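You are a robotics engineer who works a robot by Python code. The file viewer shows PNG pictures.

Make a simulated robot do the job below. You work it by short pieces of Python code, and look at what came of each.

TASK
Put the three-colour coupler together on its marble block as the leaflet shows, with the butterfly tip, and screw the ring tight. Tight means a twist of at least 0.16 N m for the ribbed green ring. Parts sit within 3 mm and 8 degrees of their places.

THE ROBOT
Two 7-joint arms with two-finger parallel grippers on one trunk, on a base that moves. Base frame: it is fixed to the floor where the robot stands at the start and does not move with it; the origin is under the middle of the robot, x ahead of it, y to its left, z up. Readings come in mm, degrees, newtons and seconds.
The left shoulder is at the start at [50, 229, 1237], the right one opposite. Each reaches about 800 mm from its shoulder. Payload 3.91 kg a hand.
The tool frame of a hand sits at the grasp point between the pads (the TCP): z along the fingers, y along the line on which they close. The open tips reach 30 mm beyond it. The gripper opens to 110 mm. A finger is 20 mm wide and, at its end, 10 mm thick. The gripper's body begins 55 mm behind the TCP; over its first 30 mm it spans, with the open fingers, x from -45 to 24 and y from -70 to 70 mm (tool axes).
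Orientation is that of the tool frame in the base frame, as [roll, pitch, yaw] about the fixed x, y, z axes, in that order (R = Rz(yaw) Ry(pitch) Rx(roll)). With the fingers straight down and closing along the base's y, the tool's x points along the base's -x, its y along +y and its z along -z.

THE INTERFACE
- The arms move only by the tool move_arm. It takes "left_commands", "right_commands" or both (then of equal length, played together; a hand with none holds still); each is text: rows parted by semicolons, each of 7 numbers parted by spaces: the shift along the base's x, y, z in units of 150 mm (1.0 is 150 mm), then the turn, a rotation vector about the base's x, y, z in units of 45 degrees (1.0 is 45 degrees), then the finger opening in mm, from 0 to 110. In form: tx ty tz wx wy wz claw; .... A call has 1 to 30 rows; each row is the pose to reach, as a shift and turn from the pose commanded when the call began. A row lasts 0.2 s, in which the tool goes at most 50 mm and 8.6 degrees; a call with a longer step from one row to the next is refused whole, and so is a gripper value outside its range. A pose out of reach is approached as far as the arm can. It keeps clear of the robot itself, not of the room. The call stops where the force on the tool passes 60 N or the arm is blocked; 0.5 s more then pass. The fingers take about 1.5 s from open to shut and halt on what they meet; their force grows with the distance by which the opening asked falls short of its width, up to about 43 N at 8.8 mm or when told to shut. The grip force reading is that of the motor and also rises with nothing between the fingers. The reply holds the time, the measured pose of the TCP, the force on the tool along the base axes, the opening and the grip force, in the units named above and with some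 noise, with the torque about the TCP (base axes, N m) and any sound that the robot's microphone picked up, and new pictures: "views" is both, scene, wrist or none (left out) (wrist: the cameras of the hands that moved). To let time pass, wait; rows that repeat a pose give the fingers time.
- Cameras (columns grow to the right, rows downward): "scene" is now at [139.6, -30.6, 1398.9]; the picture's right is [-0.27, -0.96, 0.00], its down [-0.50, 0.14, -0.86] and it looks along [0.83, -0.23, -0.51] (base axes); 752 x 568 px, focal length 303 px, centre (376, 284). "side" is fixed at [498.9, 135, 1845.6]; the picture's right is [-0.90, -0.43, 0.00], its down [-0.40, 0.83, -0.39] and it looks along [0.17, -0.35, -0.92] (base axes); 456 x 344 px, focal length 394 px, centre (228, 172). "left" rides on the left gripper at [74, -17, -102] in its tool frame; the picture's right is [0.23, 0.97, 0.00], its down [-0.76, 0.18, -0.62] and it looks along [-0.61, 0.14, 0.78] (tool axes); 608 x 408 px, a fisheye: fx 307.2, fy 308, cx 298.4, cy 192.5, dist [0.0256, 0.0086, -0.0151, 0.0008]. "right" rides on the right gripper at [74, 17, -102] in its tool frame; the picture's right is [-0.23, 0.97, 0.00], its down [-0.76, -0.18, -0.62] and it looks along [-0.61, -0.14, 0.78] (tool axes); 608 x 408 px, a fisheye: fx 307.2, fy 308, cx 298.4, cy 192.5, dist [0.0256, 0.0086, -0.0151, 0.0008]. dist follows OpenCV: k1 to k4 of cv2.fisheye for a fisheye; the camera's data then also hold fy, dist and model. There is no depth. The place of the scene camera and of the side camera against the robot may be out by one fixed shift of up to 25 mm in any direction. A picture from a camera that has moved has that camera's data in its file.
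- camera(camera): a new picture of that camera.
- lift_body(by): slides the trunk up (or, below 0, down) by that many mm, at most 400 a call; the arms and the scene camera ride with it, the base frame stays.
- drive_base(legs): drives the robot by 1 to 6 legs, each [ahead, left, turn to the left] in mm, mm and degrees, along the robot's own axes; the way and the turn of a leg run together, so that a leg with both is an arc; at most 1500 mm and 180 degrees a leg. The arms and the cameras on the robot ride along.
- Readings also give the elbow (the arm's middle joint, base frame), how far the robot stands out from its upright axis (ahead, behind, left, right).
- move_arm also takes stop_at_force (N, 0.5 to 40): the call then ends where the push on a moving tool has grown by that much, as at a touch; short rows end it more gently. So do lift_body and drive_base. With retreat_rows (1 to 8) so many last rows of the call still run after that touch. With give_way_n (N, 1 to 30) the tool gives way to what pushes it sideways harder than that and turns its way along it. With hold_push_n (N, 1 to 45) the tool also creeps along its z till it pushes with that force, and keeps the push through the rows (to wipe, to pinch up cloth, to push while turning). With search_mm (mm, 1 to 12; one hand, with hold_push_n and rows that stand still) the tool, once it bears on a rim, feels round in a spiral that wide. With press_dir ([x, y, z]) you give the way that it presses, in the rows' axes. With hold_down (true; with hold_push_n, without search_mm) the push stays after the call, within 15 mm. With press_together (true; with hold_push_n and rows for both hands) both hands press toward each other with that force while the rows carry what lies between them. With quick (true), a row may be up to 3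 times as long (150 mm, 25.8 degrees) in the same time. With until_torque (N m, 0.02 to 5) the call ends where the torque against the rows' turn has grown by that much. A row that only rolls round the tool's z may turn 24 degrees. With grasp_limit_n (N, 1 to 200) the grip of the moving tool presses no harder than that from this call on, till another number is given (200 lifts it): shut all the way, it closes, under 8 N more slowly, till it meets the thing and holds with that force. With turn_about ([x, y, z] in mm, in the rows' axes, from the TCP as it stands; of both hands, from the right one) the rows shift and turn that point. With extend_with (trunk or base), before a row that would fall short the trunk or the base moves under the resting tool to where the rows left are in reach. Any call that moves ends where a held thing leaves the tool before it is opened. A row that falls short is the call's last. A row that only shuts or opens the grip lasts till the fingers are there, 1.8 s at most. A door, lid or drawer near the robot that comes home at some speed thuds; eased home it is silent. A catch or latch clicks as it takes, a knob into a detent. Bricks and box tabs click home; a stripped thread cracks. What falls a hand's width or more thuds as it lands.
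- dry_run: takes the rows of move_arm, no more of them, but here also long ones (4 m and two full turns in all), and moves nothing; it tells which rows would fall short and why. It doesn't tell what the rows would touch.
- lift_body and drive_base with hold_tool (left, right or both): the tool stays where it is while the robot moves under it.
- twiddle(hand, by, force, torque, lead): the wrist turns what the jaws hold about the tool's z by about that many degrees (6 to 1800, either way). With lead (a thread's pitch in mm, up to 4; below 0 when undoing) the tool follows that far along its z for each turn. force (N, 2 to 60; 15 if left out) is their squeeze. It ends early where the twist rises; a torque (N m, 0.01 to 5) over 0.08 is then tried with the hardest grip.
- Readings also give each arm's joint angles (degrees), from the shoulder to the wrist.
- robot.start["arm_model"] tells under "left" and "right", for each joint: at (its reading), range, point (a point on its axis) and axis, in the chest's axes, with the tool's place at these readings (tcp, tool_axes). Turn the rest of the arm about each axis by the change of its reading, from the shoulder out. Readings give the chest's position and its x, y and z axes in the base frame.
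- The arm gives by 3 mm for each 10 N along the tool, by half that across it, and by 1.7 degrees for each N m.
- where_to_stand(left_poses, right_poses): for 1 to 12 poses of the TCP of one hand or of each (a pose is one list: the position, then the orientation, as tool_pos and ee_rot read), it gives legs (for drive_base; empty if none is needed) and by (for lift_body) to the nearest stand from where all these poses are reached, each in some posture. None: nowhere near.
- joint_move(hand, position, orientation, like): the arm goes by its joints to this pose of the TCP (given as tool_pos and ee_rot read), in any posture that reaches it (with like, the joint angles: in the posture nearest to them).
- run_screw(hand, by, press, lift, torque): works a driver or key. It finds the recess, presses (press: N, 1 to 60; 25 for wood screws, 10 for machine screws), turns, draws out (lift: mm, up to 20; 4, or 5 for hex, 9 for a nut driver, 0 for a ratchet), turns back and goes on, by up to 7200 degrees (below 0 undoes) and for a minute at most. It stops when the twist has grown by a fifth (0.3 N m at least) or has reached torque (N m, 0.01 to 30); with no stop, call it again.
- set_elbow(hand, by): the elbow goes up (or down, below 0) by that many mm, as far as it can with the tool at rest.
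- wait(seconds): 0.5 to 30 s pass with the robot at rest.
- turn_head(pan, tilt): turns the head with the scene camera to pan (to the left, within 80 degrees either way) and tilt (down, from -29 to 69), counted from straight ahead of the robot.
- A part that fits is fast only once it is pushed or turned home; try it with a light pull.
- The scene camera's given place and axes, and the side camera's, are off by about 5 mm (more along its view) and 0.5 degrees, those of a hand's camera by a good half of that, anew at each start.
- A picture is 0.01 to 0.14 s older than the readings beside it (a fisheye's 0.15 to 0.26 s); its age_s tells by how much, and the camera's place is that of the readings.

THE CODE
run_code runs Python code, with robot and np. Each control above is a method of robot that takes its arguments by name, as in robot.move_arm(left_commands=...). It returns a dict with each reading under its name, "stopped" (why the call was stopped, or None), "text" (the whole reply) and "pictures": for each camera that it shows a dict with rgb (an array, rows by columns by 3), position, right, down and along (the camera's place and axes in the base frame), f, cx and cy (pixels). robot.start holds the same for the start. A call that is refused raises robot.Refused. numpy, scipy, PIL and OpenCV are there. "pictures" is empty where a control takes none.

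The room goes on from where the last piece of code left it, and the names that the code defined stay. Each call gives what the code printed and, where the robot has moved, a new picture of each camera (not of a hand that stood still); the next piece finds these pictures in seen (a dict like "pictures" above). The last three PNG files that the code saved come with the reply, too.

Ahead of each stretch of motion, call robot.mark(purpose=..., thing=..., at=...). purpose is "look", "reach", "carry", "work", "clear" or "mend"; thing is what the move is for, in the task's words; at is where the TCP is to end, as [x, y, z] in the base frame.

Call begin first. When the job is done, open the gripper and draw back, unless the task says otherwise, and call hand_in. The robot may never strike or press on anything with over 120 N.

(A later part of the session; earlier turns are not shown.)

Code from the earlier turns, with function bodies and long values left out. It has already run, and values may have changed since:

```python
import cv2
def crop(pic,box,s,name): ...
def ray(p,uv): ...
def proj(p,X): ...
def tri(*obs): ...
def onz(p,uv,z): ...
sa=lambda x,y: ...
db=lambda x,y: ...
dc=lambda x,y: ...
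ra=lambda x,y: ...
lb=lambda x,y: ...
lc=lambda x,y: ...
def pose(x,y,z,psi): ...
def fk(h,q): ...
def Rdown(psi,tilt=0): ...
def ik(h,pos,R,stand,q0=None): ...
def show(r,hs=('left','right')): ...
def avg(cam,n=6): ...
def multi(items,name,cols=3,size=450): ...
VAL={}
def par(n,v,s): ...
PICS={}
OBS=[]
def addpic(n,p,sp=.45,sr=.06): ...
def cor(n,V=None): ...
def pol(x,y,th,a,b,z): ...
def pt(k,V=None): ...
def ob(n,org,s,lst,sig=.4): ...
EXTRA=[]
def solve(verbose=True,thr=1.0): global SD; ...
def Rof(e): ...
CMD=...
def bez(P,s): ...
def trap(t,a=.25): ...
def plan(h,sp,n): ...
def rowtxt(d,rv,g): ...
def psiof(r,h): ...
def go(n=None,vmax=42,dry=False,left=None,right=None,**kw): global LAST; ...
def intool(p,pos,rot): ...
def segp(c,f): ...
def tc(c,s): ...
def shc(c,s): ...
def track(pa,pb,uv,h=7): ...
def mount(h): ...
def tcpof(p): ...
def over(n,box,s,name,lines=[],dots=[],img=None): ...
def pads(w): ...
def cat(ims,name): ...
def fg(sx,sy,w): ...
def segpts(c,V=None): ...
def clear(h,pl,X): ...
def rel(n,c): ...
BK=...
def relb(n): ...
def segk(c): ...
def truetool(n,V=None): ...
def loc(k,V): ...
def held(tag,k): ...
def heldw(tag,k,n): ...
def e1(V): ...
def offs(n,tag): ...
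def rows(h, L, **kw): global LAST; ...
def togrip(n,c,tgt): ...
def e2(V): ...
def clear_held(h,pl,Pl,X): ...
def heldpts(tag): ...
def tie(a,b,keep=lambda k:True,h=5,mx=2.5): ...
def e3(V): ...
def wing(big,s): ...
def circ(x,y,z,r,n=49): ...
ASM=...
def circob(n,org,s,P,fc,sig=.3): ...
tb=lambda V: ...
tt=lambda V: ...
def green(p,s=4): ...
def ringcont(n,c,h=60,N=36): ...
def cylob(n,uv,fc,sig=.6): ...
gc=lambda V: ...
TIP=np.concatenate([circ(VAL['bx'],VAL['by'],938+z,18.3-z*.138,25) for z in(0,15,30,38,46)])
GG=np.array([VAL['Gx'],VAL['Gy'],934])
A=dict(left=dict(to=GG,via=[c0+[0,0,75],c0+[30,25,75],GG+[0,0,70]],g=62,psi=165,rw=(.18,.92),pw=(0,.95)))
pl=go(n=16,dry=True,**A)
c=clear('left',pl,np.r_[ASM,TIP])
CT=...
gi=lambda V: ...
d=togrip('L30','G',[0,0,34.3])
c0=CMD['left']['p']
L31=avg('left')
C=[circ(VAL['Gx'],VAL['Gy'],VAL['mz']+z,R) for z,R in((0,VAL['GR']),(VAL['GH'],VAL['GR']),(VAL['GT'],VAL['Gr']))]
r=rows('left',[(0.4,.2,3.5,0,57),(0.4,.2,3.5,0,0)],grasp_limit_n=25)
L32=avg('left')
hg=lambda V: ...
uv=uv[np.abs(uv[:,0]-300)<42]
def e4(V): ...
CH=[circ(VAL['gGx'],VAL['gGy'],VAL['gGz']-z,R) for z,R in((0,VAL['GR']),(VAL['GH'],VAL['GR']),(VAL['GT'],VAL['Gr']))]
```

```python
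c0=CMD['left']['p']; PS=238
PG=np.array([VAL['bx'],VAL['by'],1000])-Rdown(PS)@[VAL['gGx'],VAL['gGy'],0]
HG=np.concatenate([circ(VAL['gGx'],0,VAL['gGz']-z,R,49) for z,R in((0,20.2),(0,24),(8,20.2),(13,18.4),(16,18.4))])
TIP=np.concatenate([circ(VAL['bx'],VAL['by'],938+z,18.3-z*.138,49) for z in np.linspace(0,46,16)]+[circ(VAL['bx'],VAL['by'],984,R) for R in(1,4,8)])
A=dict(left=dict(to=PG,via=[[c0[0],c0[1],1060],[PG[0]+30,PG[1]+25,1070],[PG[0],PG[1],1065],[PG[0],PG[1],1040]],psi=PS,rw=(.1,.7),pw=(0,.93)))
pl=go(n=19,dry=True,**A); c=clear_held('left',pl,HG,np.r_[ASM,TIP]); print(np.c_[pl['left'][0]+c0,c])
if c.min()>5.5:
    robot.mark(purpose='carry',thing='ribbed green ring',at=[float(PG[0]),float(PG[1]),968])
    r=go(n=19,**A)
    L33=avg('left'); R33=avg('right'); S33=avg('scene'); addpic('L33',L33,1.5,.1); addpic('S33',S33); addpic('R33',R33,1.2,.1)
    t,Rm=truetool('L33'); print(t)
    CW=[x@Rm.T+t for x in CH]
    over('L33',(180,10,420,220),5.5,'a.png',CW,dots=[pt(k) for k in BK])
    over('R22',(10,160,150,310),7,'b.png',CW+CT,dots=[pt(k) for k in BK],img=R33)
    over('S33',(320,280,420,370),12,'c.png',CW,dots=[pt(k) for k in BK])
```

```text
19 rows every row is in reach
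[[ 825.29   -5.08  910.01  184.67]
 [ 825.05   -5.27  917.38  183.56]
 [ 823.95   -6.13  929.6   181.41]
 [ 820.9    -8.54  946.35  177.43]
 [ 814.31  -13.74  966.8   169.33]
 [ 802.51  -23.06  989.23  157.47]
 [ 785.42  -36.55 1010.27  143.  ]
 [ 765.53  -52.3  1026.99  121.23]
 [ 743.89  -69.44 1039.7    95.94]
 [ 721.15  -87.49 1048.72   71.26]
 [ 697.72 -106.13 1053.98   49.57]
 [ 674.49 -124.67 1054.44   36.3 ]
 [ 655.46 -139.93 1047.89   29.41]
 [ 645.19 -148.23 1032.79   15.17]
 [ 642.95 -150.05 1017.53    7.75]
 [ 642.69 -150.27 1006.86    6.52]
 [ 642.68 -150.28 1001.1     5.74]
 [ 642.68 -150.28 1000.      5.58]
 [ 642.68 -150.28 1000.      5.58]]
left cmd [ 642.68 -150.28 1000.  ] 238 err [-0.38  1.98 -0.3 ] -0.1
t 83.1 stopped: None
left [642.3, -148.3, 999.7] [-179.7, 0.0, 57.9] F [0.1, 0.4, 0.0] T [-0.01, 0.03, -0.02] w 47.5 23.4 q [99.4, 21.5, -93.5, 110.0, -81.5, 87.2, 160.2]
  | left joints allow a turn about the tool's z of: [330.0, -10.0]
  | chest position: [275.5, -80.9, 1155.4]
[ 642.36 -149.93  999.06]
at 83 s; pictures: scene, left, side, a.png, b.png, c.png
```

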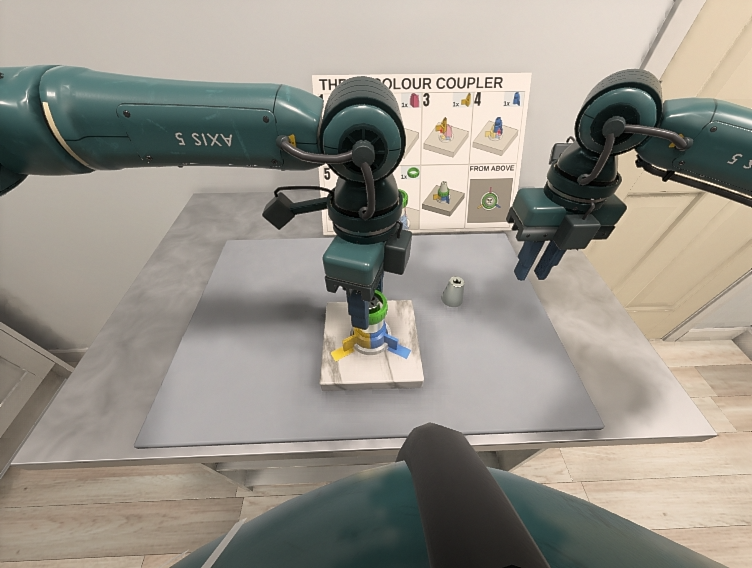

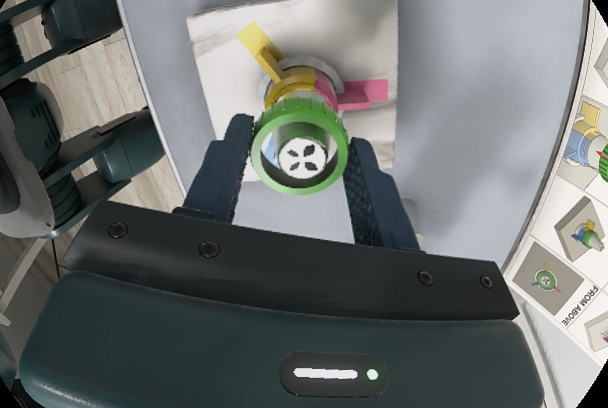

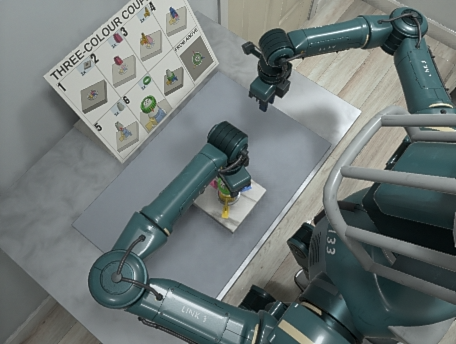

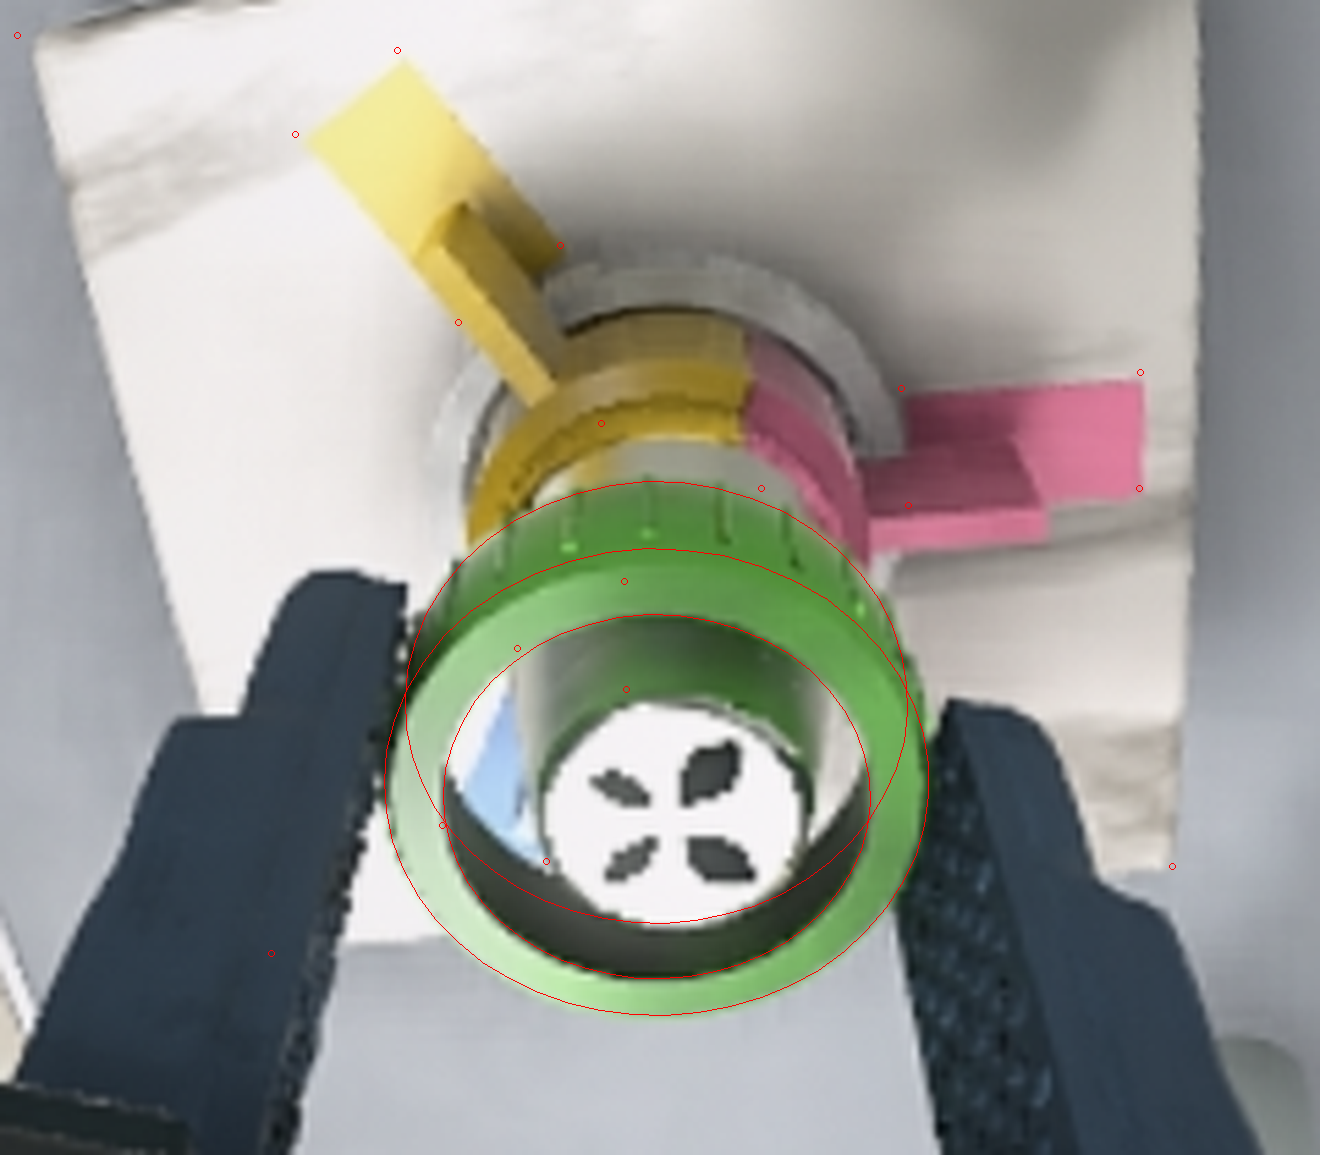

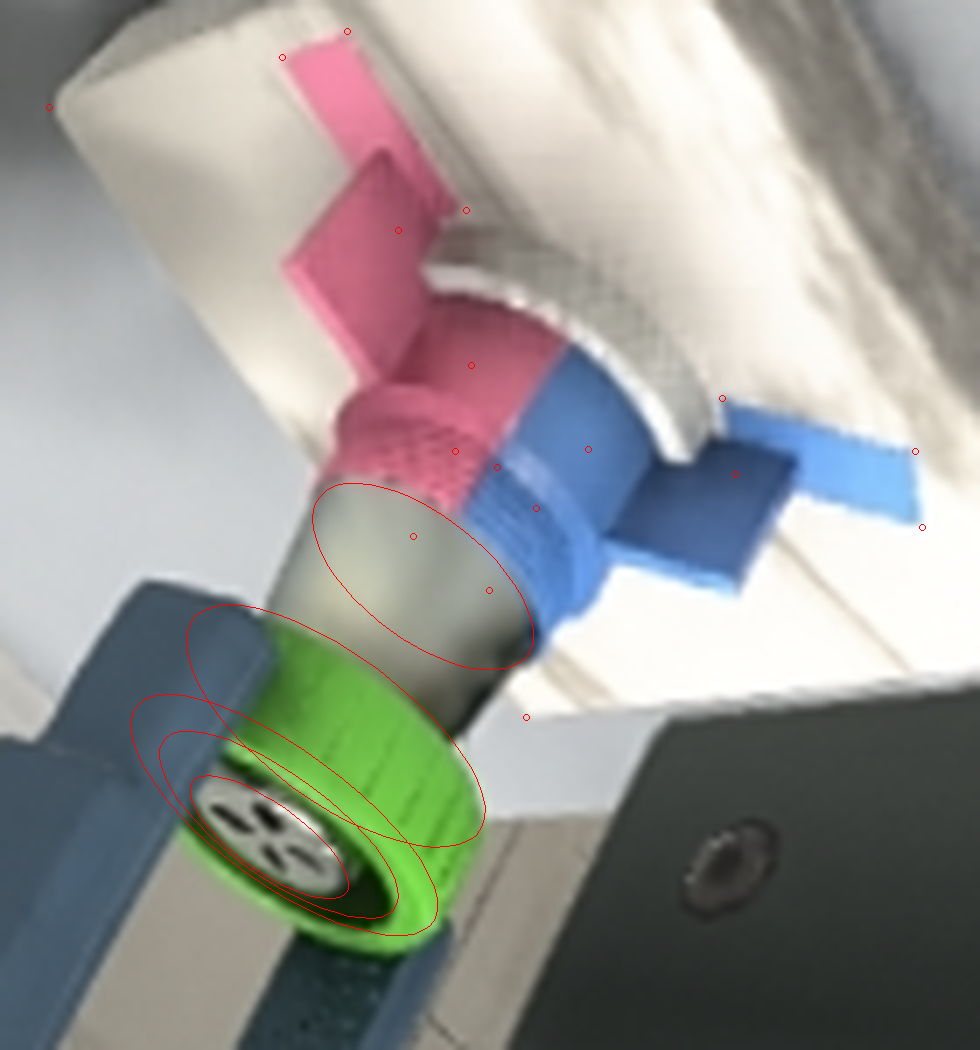

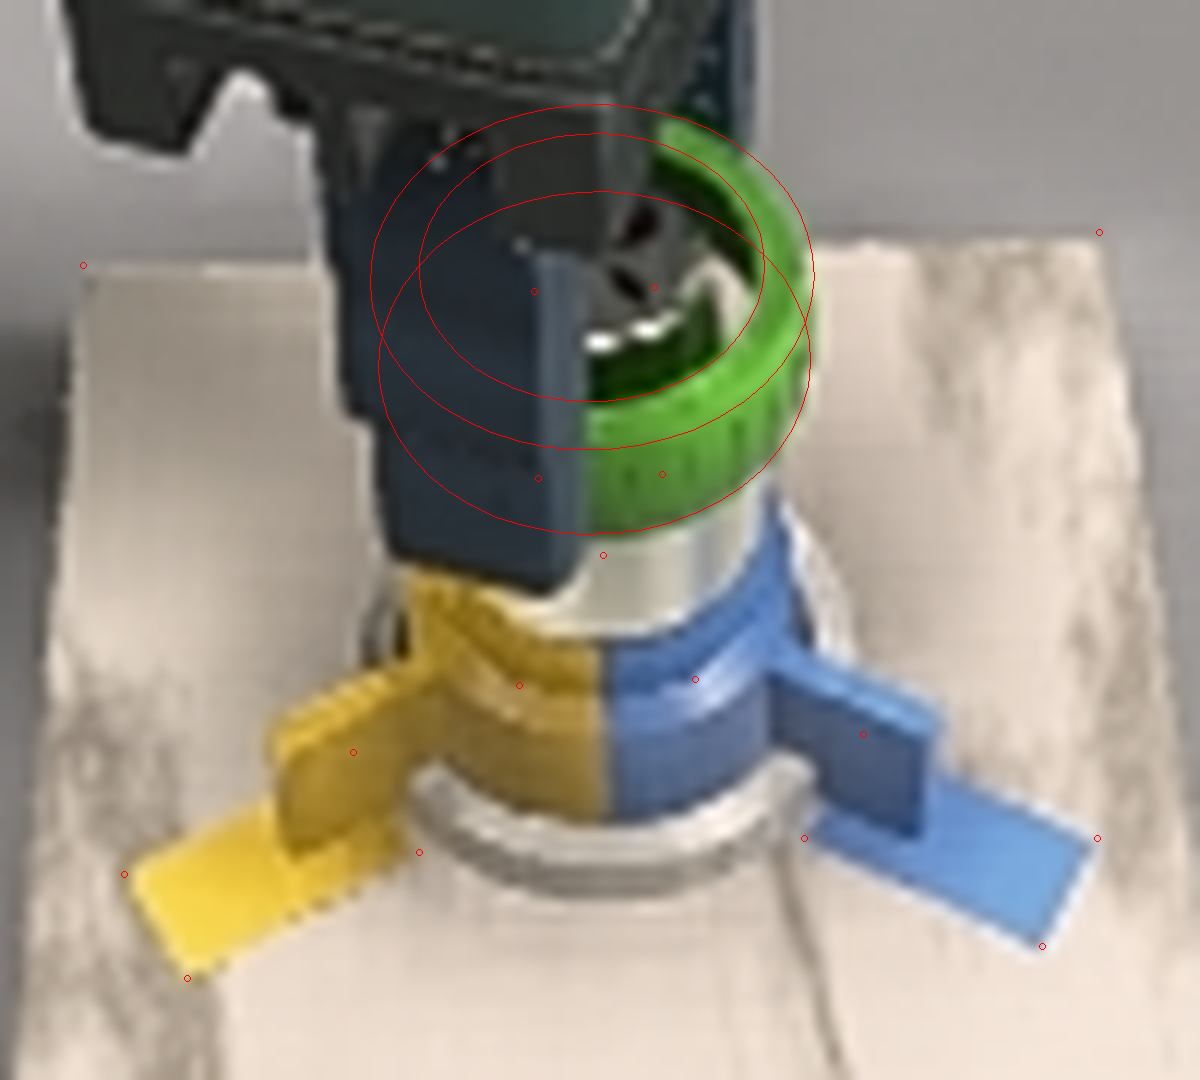

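```python
ob('L33',(180,10),5.5,[(('t2','Y',-1),405,57),(('t2','Y',1),304,143),(('t1','Y',-1),567,252),(('t2','P',1),1145,378),(('t2','P',-1),1144,495),(('t1','P',1),903,394)],.3)
ob('L33',(180,10),5.5,[(('cor',-1,1),29,42),(('cor',1,-1),1177,869)],.7)
for n,v,s in [('Wx',VAL['bx'],1),('Wy',VAL['by'],1),('Wz',983,1.5),('Wth',-12,5)]: par(n,v,s)
def wing2(big,s): return lambda V: pol(V['Wx'],V['Wy'],V['Wth'],V['wa' if big else 'wc'],s*V['wb' if big else 'wd'],V['Wz'])
ob('L33',(180,10),5.5,[(wing2(1,1),711,772),(wing2(1,-1),720,860),(wing2(0,1),621,788),(wing2(0,-1),632,860)])
ob('S30',(325,280),8,[(wing2(1,1),1048-720,150),(wing2(1,-1),1101-720,149),(wing2(0,1),1052-720,186),(wing2(0,-1),1099-720,186),(('t2','Y',-1),761-720,582),(('t2','Y',1),806-720,654),(('t2','B',1),1411-720,561),(('t2','B',-1),1375-720,631)])
ob('R33',(10,160),7,[(wing2(1,1),229,818),(wing2(1,-1),267,815),(wing2(0,1),273,861),(wing2(0,-1),307,856),(('t2','P',1),284,60),(('t2','P',-1),349,34),(('t1','B',1),723,401),(('t2','B',1),915,453),(('t2','B',-1),921,526)])
solve(False); d=offs('L33','gG')+[0,0,39.5]; print(d,truetool('L33')[0],[round(VAL['W'+a]-VAL['b'+a],2) for a in('x','y','z','th')])
d[:2]+=.5*np.array([VAL['Wx']-VAL['bx'],VAL['Wy']-VAL['by']])
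if np.linalg.norm(d[:2])<3:
    r=rows('left',[(d[0]*.6,d[1]*.6,-3,0,0),(d[0],d[1],-8,0,0)]+[(d[0],d[1],z,0,0) for z in np.linspace(-13,d[2]+4,3)]+[(d[0],d[1],d[2]+3,0,0)],stop_at_force=4)
    L34=avg('left'); R34=avg('right'); S34=avg('scene'); addpic('L34',L34,1.2,.1); addpic('S34',S34)
    t,Rm=truetool('L34'); print(t); CW=[x@Rm.T+t for x in CH]
    over('L34',(180,10,420,220),5.5,'a.png',dots=[pt(k) for k in BK])
    over('R33',(10,160,150,310),7,'b.png',CW,img=R34)
```

```text
[  0.82  -1.53 -27.76] [ 641.96 -148.9   999.77] [np.float64(0.24), np.float64(0.48), np.float64(84.17), np.float64(-0.35)]
left cmd [ 643.62 -151.57  975.24] 238.0
t 84.7 stopped: None
left [642.4, -153.2, 976.3] [180.0, -0.2, 57.7] F [-0.3, 0.2, 0.8] T [-0.01, -0.03, 0.0] w 47.5 24.3 q [98.0, 20.7, -96.4, 109.7, -84.3, 84.4, 160.5]
  | left joints allow a turn about the tool's z of: [330.0, -10.0]
  | chest position: [275.4, -80.9, 1155.1]
[ 643.32 -153.7   975.82]
at 85 s; pictures: scene, left, side, a.png, b.png
```

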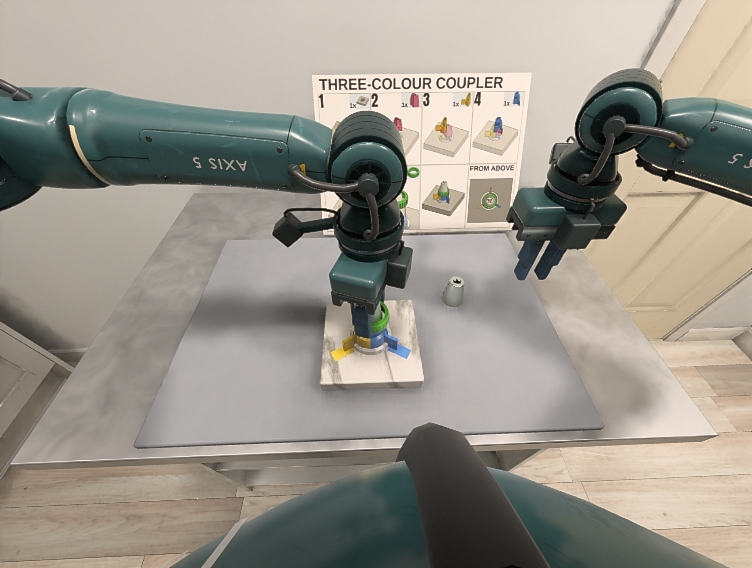

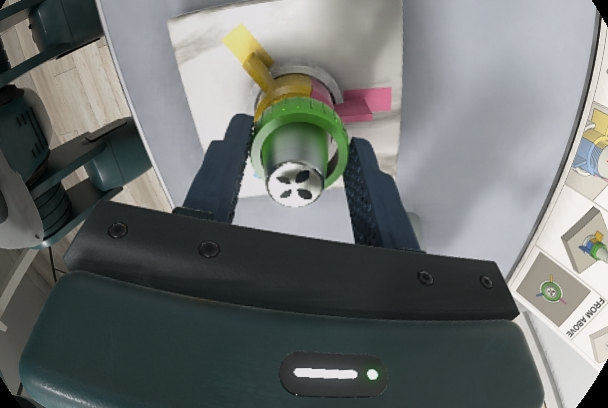

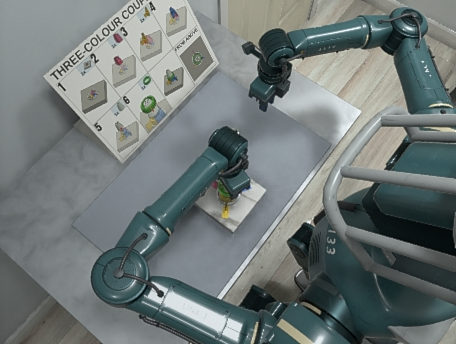

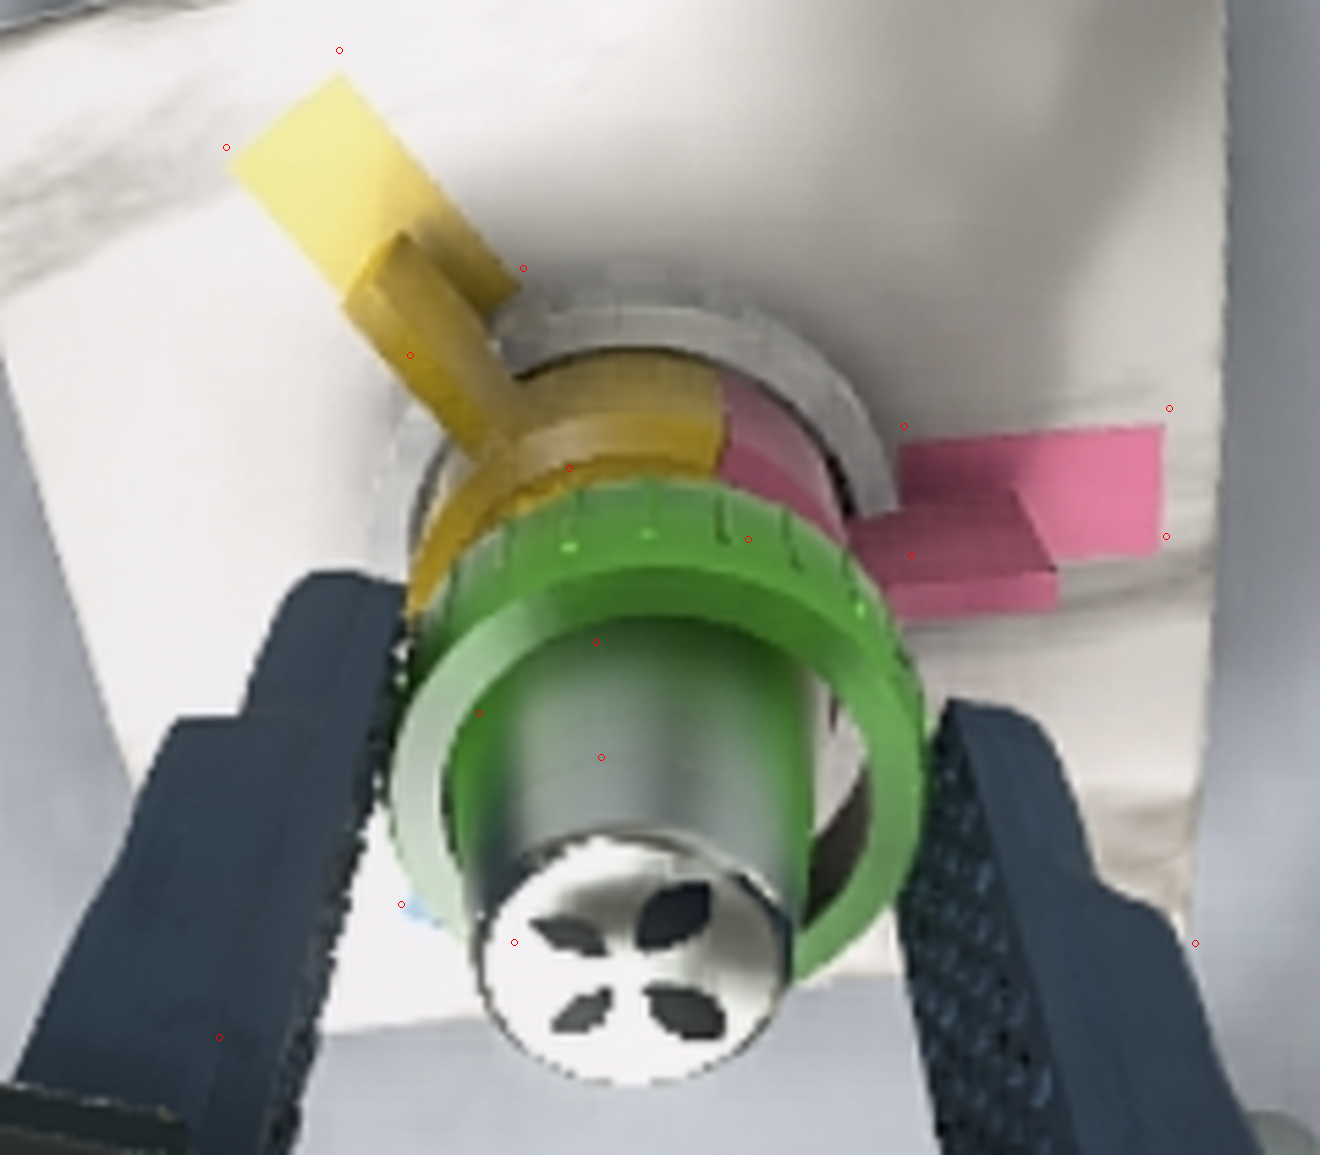

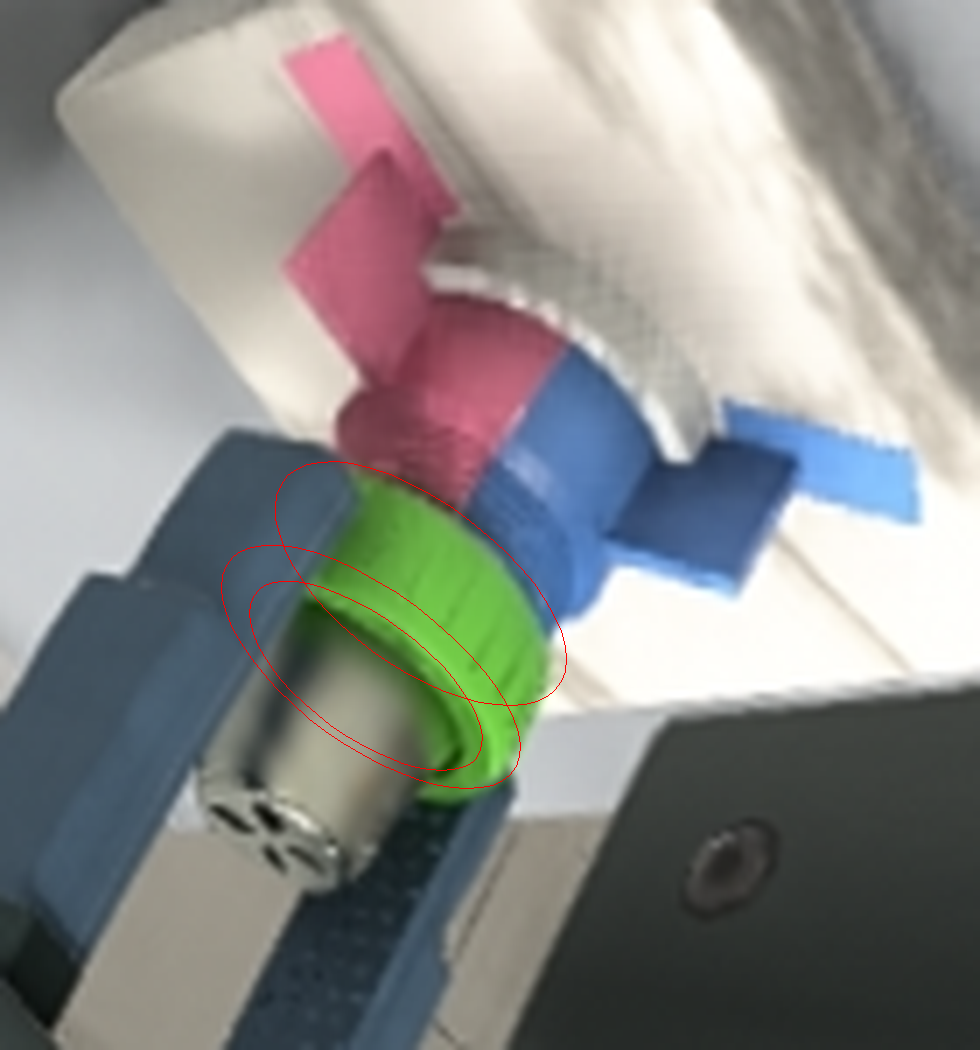

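```python
addpic('L34',L34,1.5,.1)
ob('L34',(180,10),5.5,[(('t2','Y',-1),339,70),(('t2','Y',1),226,166),(('t1','Y',-1),524,286),(('t2','P',1),1164,423),(('t2','P',-1),1162,552),(('t1','P',1),900,442)],.3)
ob('L34',(180,10),5.5,[(wing2(1,1),674,916),(wing2(1,-1),685,1012),(wing2(0,1),571,936),(wing2(0,-1),583,1011)])
uv=ringcont('R33',(60,265)); PICS['tmp']=dict(R34); uv=ringcont('tmp',(70,250),40,60); del PICS['tmp']
uv=uv[(uv[:,0]-uv[:,1]>-172)&(uv[:,0]>64)|(uv[:,0]>78)]
def ringw(n):
    def f(V):
        t,Rm=truetool(n,V); return t+Rm@[V['gGx'],V['gGy'],V['gGz']],V['GR'],V['GH']
    return f
solve(False); print(offs('L34','gG')+[0,0,39.5],truetool('L34')[0])
f=cylob('R33',uv,ringw('L34'),.8); print(f(VAL)*.8)
solve(False); d=offs('L34','gG')+[0,0,39.5]; print(d,truetool('L34')[0],[round(VAL['W'+a]-VAL['b'+a],2) for a in('x','y','z','th')],[round(VAL['gG'+a],2) for a in 'xyz'])
t,Rm=truetool('L34'); CH=[circ(VAL['gGx'],VAL['gGy'],VAL['gGz']-z,R) for z,R in((0,VAL['GR']),(VAL['GH'],VAL['GR']),(VAL['GT'],VAL['Gr']))]; CW=[x@Rm.T+t for x in CH]
cat([over('R33',(30,200,120,290),8,None,CW,img=R34),over('S30',(335,290,405,360),10,None,CW,img=S34)],'b.png')
```

```text
[-1.77  1.42 -4.12] [ 644.26 -151.95  976.14]
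[ 1.27  0.9   1.21  0.67  0.61  0.46  0.39  0.11  0.03 -0.26 -0.6  -0.92 -1.38 -1.78 -1.51 -1.23 -0.98 -0.68 -0.92 -0.89 -0.36 -0.29  0.7   0.76
  0.59  0.74  0.31 -0.29]
[-1.82  1.33 -4.29] [ 644.28 -151.93  976.19] [np.float64(0.14), np.float64(0.43), np.float64(84.11), np.float64(-0.63)] [np.float64(-0.82), np.float64(-0.09), np.float64(34.24)]
at 85 s; pictures: b.png
```

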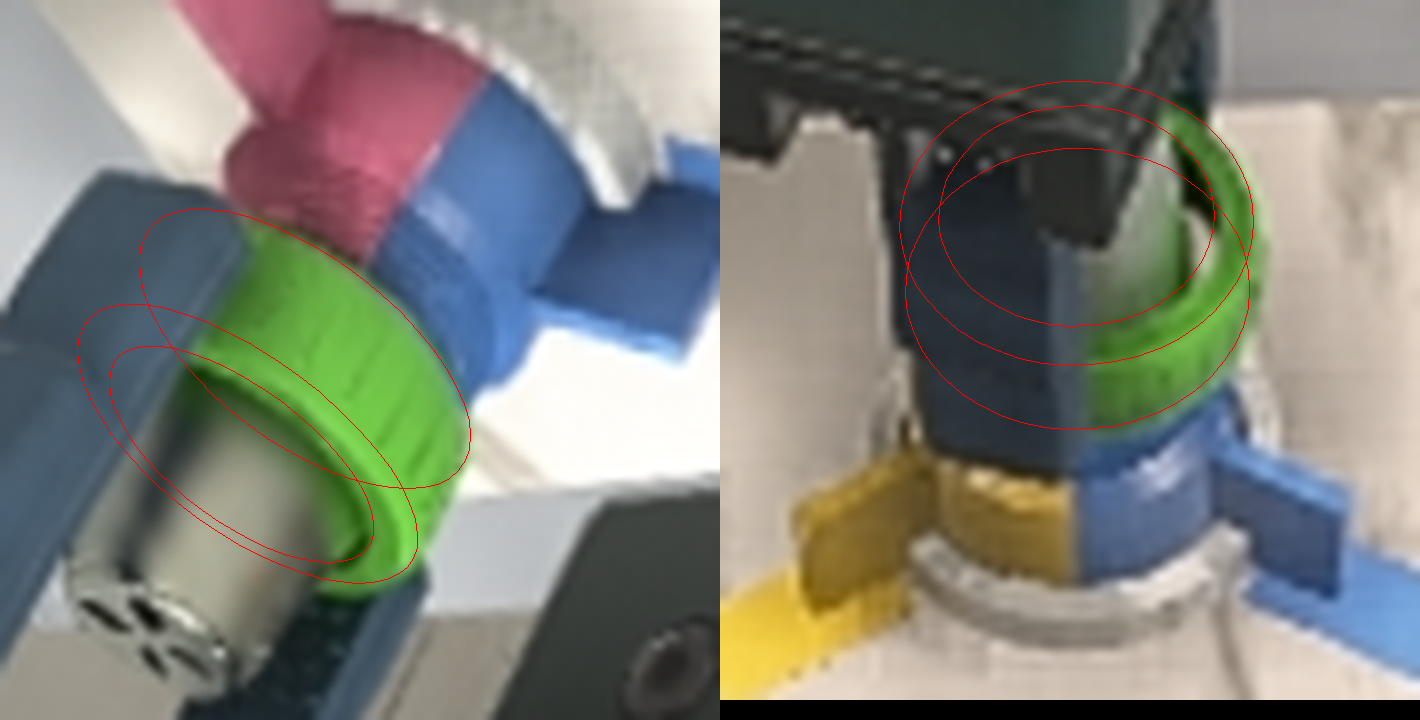

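```python
r=robot.wait(seconds=0.5); show(r,['left'])
L35=avg('left'); R35=avg('right'); S35=avg('scene'); addpic('L35',L35,1.2,.1); addpic('S35',S35); print(tcpof(L35)[0])
def track2(pa,pb,uv,h=6,guess=(0,0),s=4,m=5):
    def patch(p,c,h):
        M=np.array([[1/s,0,c[0]-.5-h],[0,1/s,c[1]-.5-h]])
        return cv2.warpAffine(p['rgbf'].astype(np.float32),M,(2*h*s+1,2*h*s+1),flags=cv2.INTER_CUBIC|cv2.WARP_INVERSE_MAP)
    R_=cv2.matchTemplate(patch(pb,uv+guess,h+m),patch(pa,uv,h),cv2.TM_CCOEFF_NORMED)
    _,v,_,l=cv2.minMaxLoc(R_); return uv+guess+np.array(l)/s-m,v
def carry_obs(a,b,thr=.85,keep=lambda o:True):
    for o in list(OBS):
        if o[0]==a and keep(o):
            X=pt(o[1]); g=proj(cor(b),X)-proj(cor(a),X)
            q,v=track2(PICS[a],PICS[b],o[2],guess=g); print('  ',q-o[2],round(v,2),end='')
            if v>thr: OBS.append((b,o[1],q,o[3]))
    print()
carry_obs('L34','L35'); carry_obs('S30','S35',keep=lambda o:not callable(o[1]))
solve(False); d=offs('L35','gG')+[0,0,39.5]; print(d,truetool('L35')[0])
t,Rm=truetool('L35'); CW=[x@Rm.T+t for x in CH]
cat([over('R33',(30,200,120,290),8,None,CW,img=R35),over('S35',(335,290,405,360),10,None,CW)],'b.png')
```

```text
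t 85.2 stopped: None
left [642.3, -153.2, 976.4] [180.0, -0.2, 57.7] F [0.1, -0.5, 0.2] T [0.02, 0.01, -0.02] w 47.5 23.5 q [98.0, 20.7, -96.3, 109.7, -84.3, 84.4, 160.5]
  | left_mean force: [0.23, -0.1, 0.04]
  | right_mean force: [0.06, 0.5, -0.09]
  | chest position: [275.4, -80.9, 1155.1]
[ 643.27 -153.71  975.94]
   [-0.21 -1.43] 1.0   [-0.35 -1.31] 1.0   [-0.07 -1.2 ] 0.99   [ 1.02 -0.88] 0.99   [ 1.02 -0.7 ] 0.99   [ 0.55 -0.94] 0.98   [0.73 0.41] 0.92   [ 0.46 -0.24] 0.87   [0.25 0.23] 0.99   [0.75 0.02] 0.97
   [0.03 0.2 ] 0.98   [0.02 0.19] 0.99   [-0.07  0.42] 0.99   [-0.06  0.41] 0.99
[-1.31  2.21 -3.02] [ 643.74 -152.82  974.98]
at 85 s; pictures: scene, side, b.png
```

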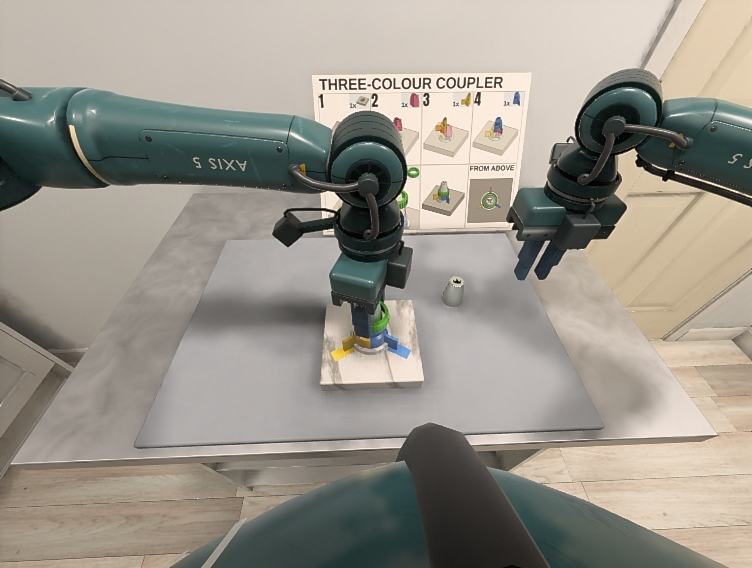

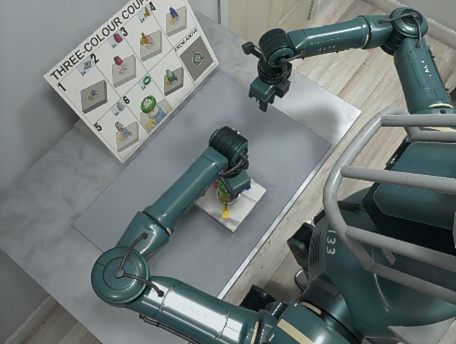

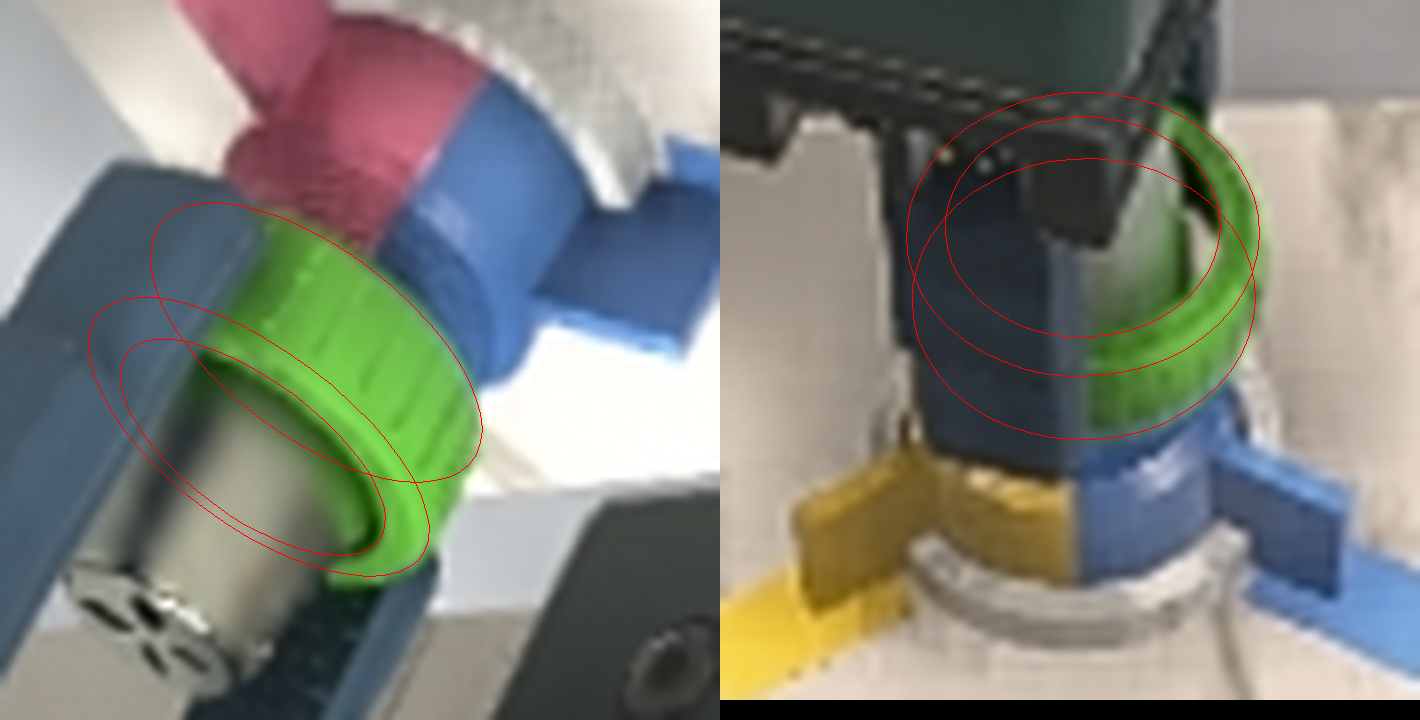

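```python
dx,dy=-1.2,2.4
r=rows('left',[(dx*.7,dy*.7,-.4,0,0),(dx,dy,-1.2,0,0)]+[(dx,dy,z,0,0) for z in np.arange(-2.6,-15,-1.5)],stop_at_force=3)
L36=avg('left'); R36=avg('right'); S36=avg('scene'); addpic('L36',L36,1.5,.1); addpic('S36',S36); print(tcpof(L36)[0])
carry_obs('L35','L36'); solve(False); d=offs('L36','gG')+[0,0,39.5]; print(d,truetool('L36')[0])
t,Rm=truetool('L36'); CW=[x@Rm.T+t for x in CH]
over('L36',(180,10,420,240),5,'a.png',CW,dots=[pt(k) for k in BK])
cat([over('R33',(30,200,120,290),8,None,CW,img=R36),over('S35',(335,290,405,360),10,None,CW,img=S36)],'b.png')
```

```text
left cmd [ 642.6 -149.5  973.2] 237.7
t 86.8 stopped: stopped in row 6 (left hand): the force on the tool changed by as much as was asked; the commanded pose now lies on the row's line, as far along as the tool got
left [642.6, -149.5, 973.2] [180.0, -0.2, 57.7] F [0.2, 0.4, 1.1] T [-0.01, -0.02, 0.01] w 47.5 23.6 q [97.7, 21.3, -96.6, 110.5, -84.7, 84.1, 160.8]
  | left joints allow a turn about the tool's z of: [330.0, -10.0]
  | chest position: [275.4, -80.8, 1155.1]
  | stopped in row 6 (left hand): the force on the tool changed by as much as was asked; the commanded pose now lies on the row's line, as far along as the tool got
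[ 642.11 -150.47  972.8 ]
   [2.96 4.74] 1.0   [2.85 5.02] 1.0   [3.59 4.8 ] 0.96   [3.83 5.41] 0.98   [3.8  5.38] 0.99   [3.75 5.75] 0.95   [ 5.04 10.6 ] 0.96   [4.73 9.88] 0.95   [ 4.11 10.27] 0.98   [ 4.38 10.85] 0.96
[-0.26 -0.87  0.11] [ 642.75 -149.68  971.88]
at 87 s; pictures: scene, left, side, a.png, b.png
```

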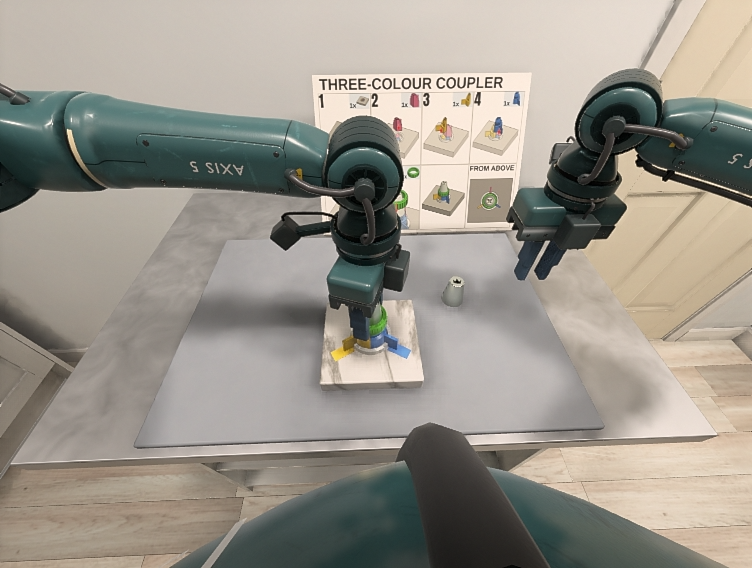

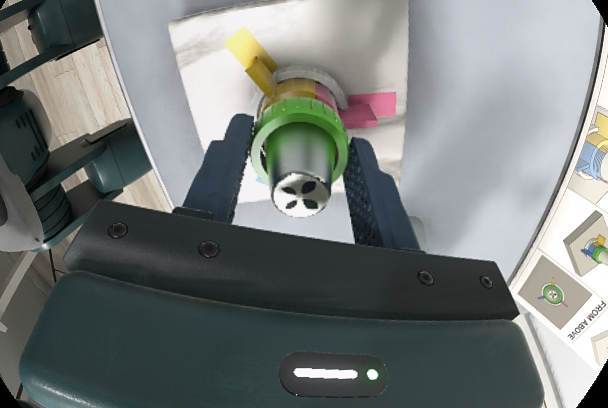

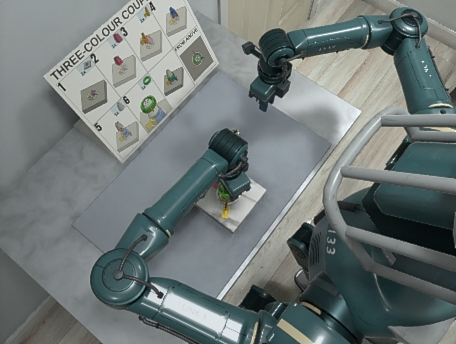

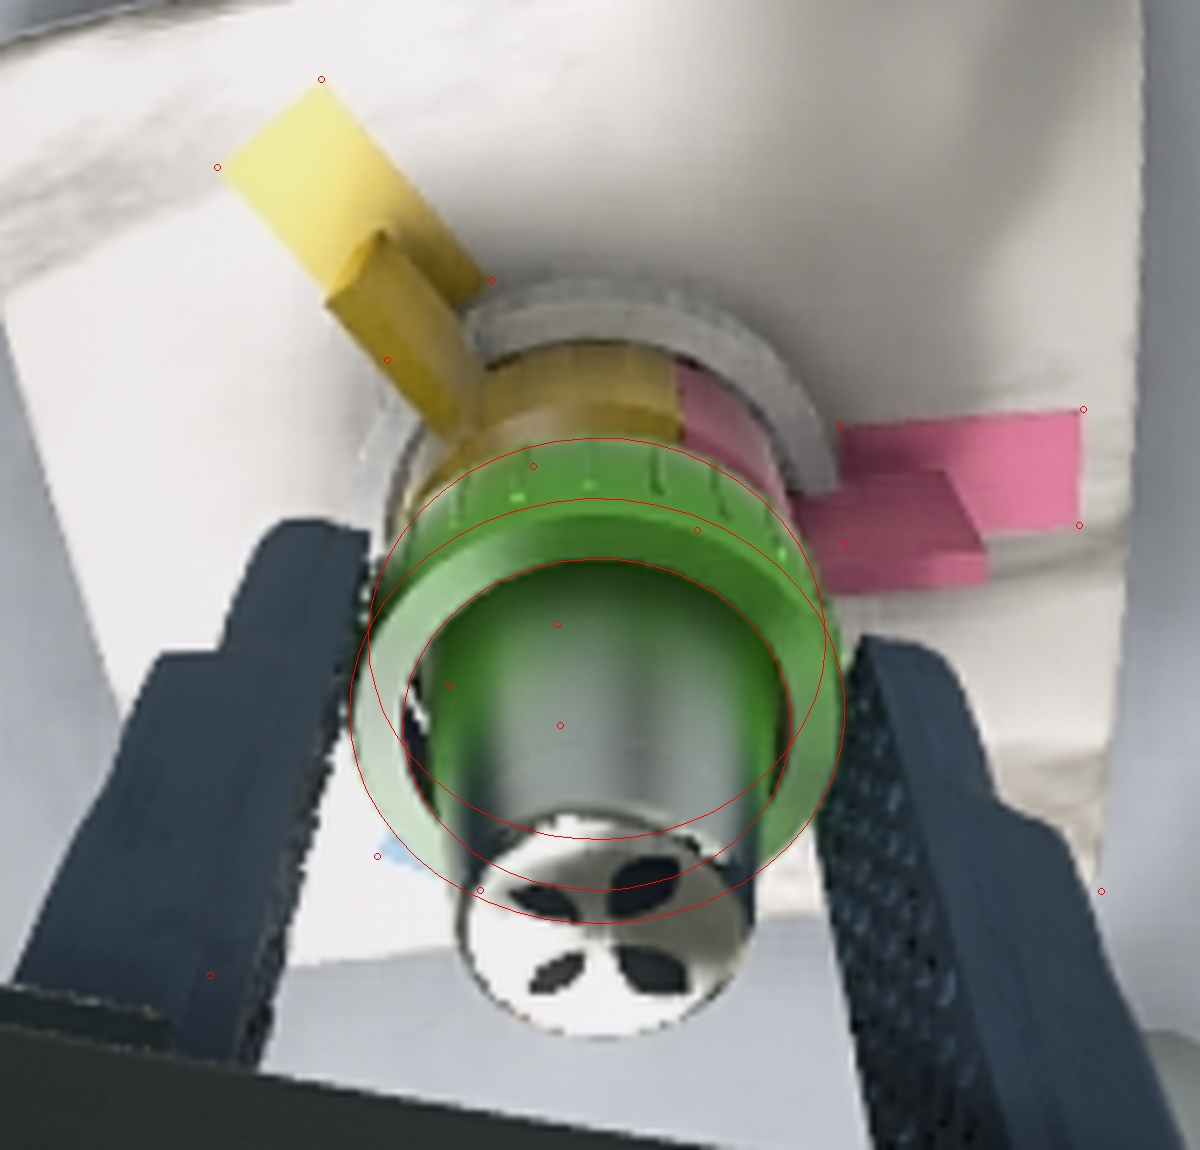

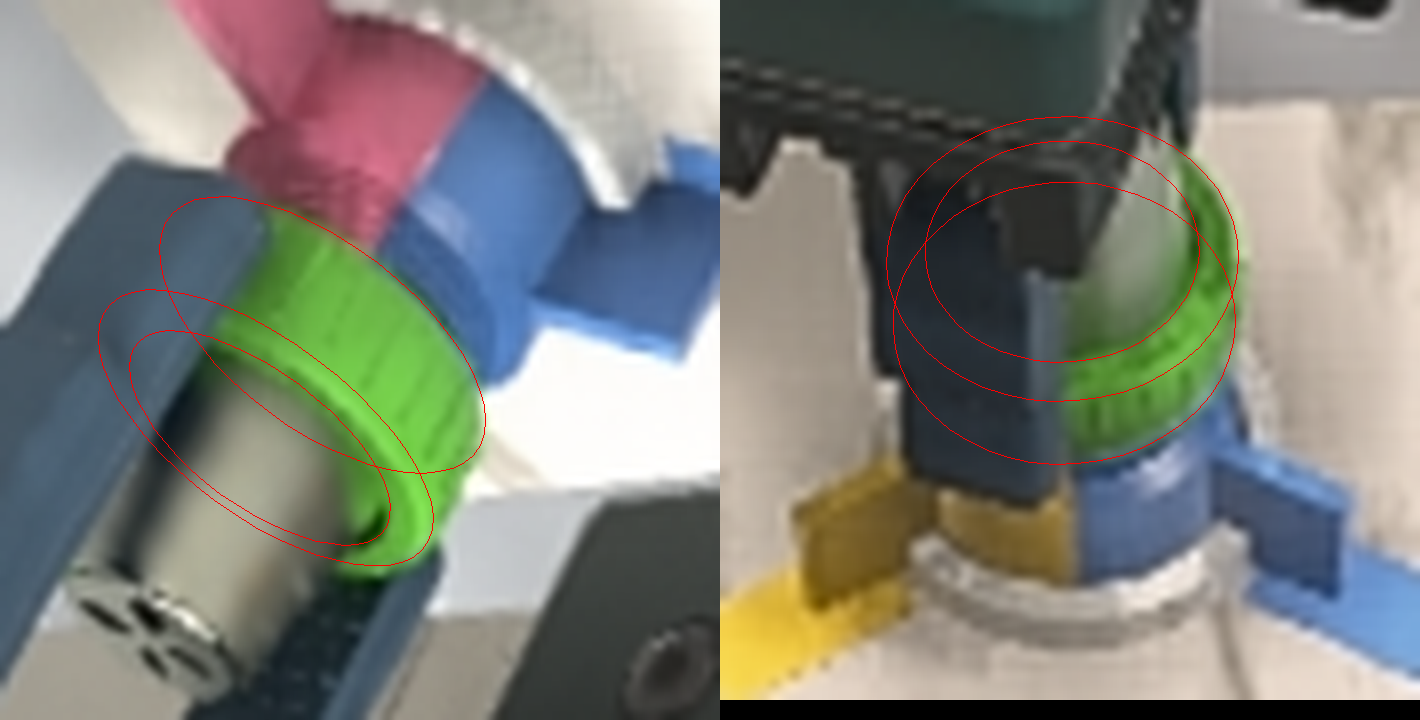

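```python
robot.mark(purpose='work',thing='ribbed green ring',at=[642.5,-150.4,960])
r=rows('left',[(-.25,-.7,0,0,0)]*6,hold_push_n=5)
L37=avg('left'); R37=avg('right'); addpic('L37',L37,1.5,.1); print(tcpof(L37)[0])
carry_obs('L36','L37'); solve(False); d=offs('L37','gG')+[0,0,39.5]; print(d,truetool('L37')[0])
t,Rm=truetool('L37'); CW=[x@Rm.T+t for x in CH]
cat([over('R33',(30,200,120,290),8,None,CW,img=R37),over('L37',(210,50,390,230),4,None,CW)],'b.png')
```

```text
left cmd [ 642.2 -149.6  972.1] 237.9
t 88.2 stopped: None
left [642.2, -149.6, 972.1] [179.7, -0.2, 57.9] F [-0.4, 1.5, 4.5] T [-0.02, -0.07, 0.05] w 47.5 23.3 q [97.7, 21.1, -96.6, 110.6, -84.9, 84.0, 161.1]
  | left_mean force: [-0.07, 1.32, 5.27]
  | right_mean force: [0.01, -0.04, 0.22]
  | left joints allow a turn about the tool's z of: [330.0, -10.0]
  | chest position: [275.2, -80.7, 1155.1]
[ 641.29 -153.12  973.1 ]
   [ 0.63 -1.9 ] 1.0   [ 0.56 -2.02] 0.99   [ 0.94 -1.64] 0.98   [ 0.93 -1.38] 0.99   [ 1.05 -1.67] 1.0   [ 1.15 -1.59] 0.95   [ 5.89 -4.71] 0.34   [-0.59 -4.1 ] 0.72   [ -1.57 -14.52] 0.15   [ 4.19 -4.02] 0.64
[ 0.87 -0.02  0.08] [ 641.44 -150.61  971.94]
at 88 s; pictures: scene, side, b.png
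```

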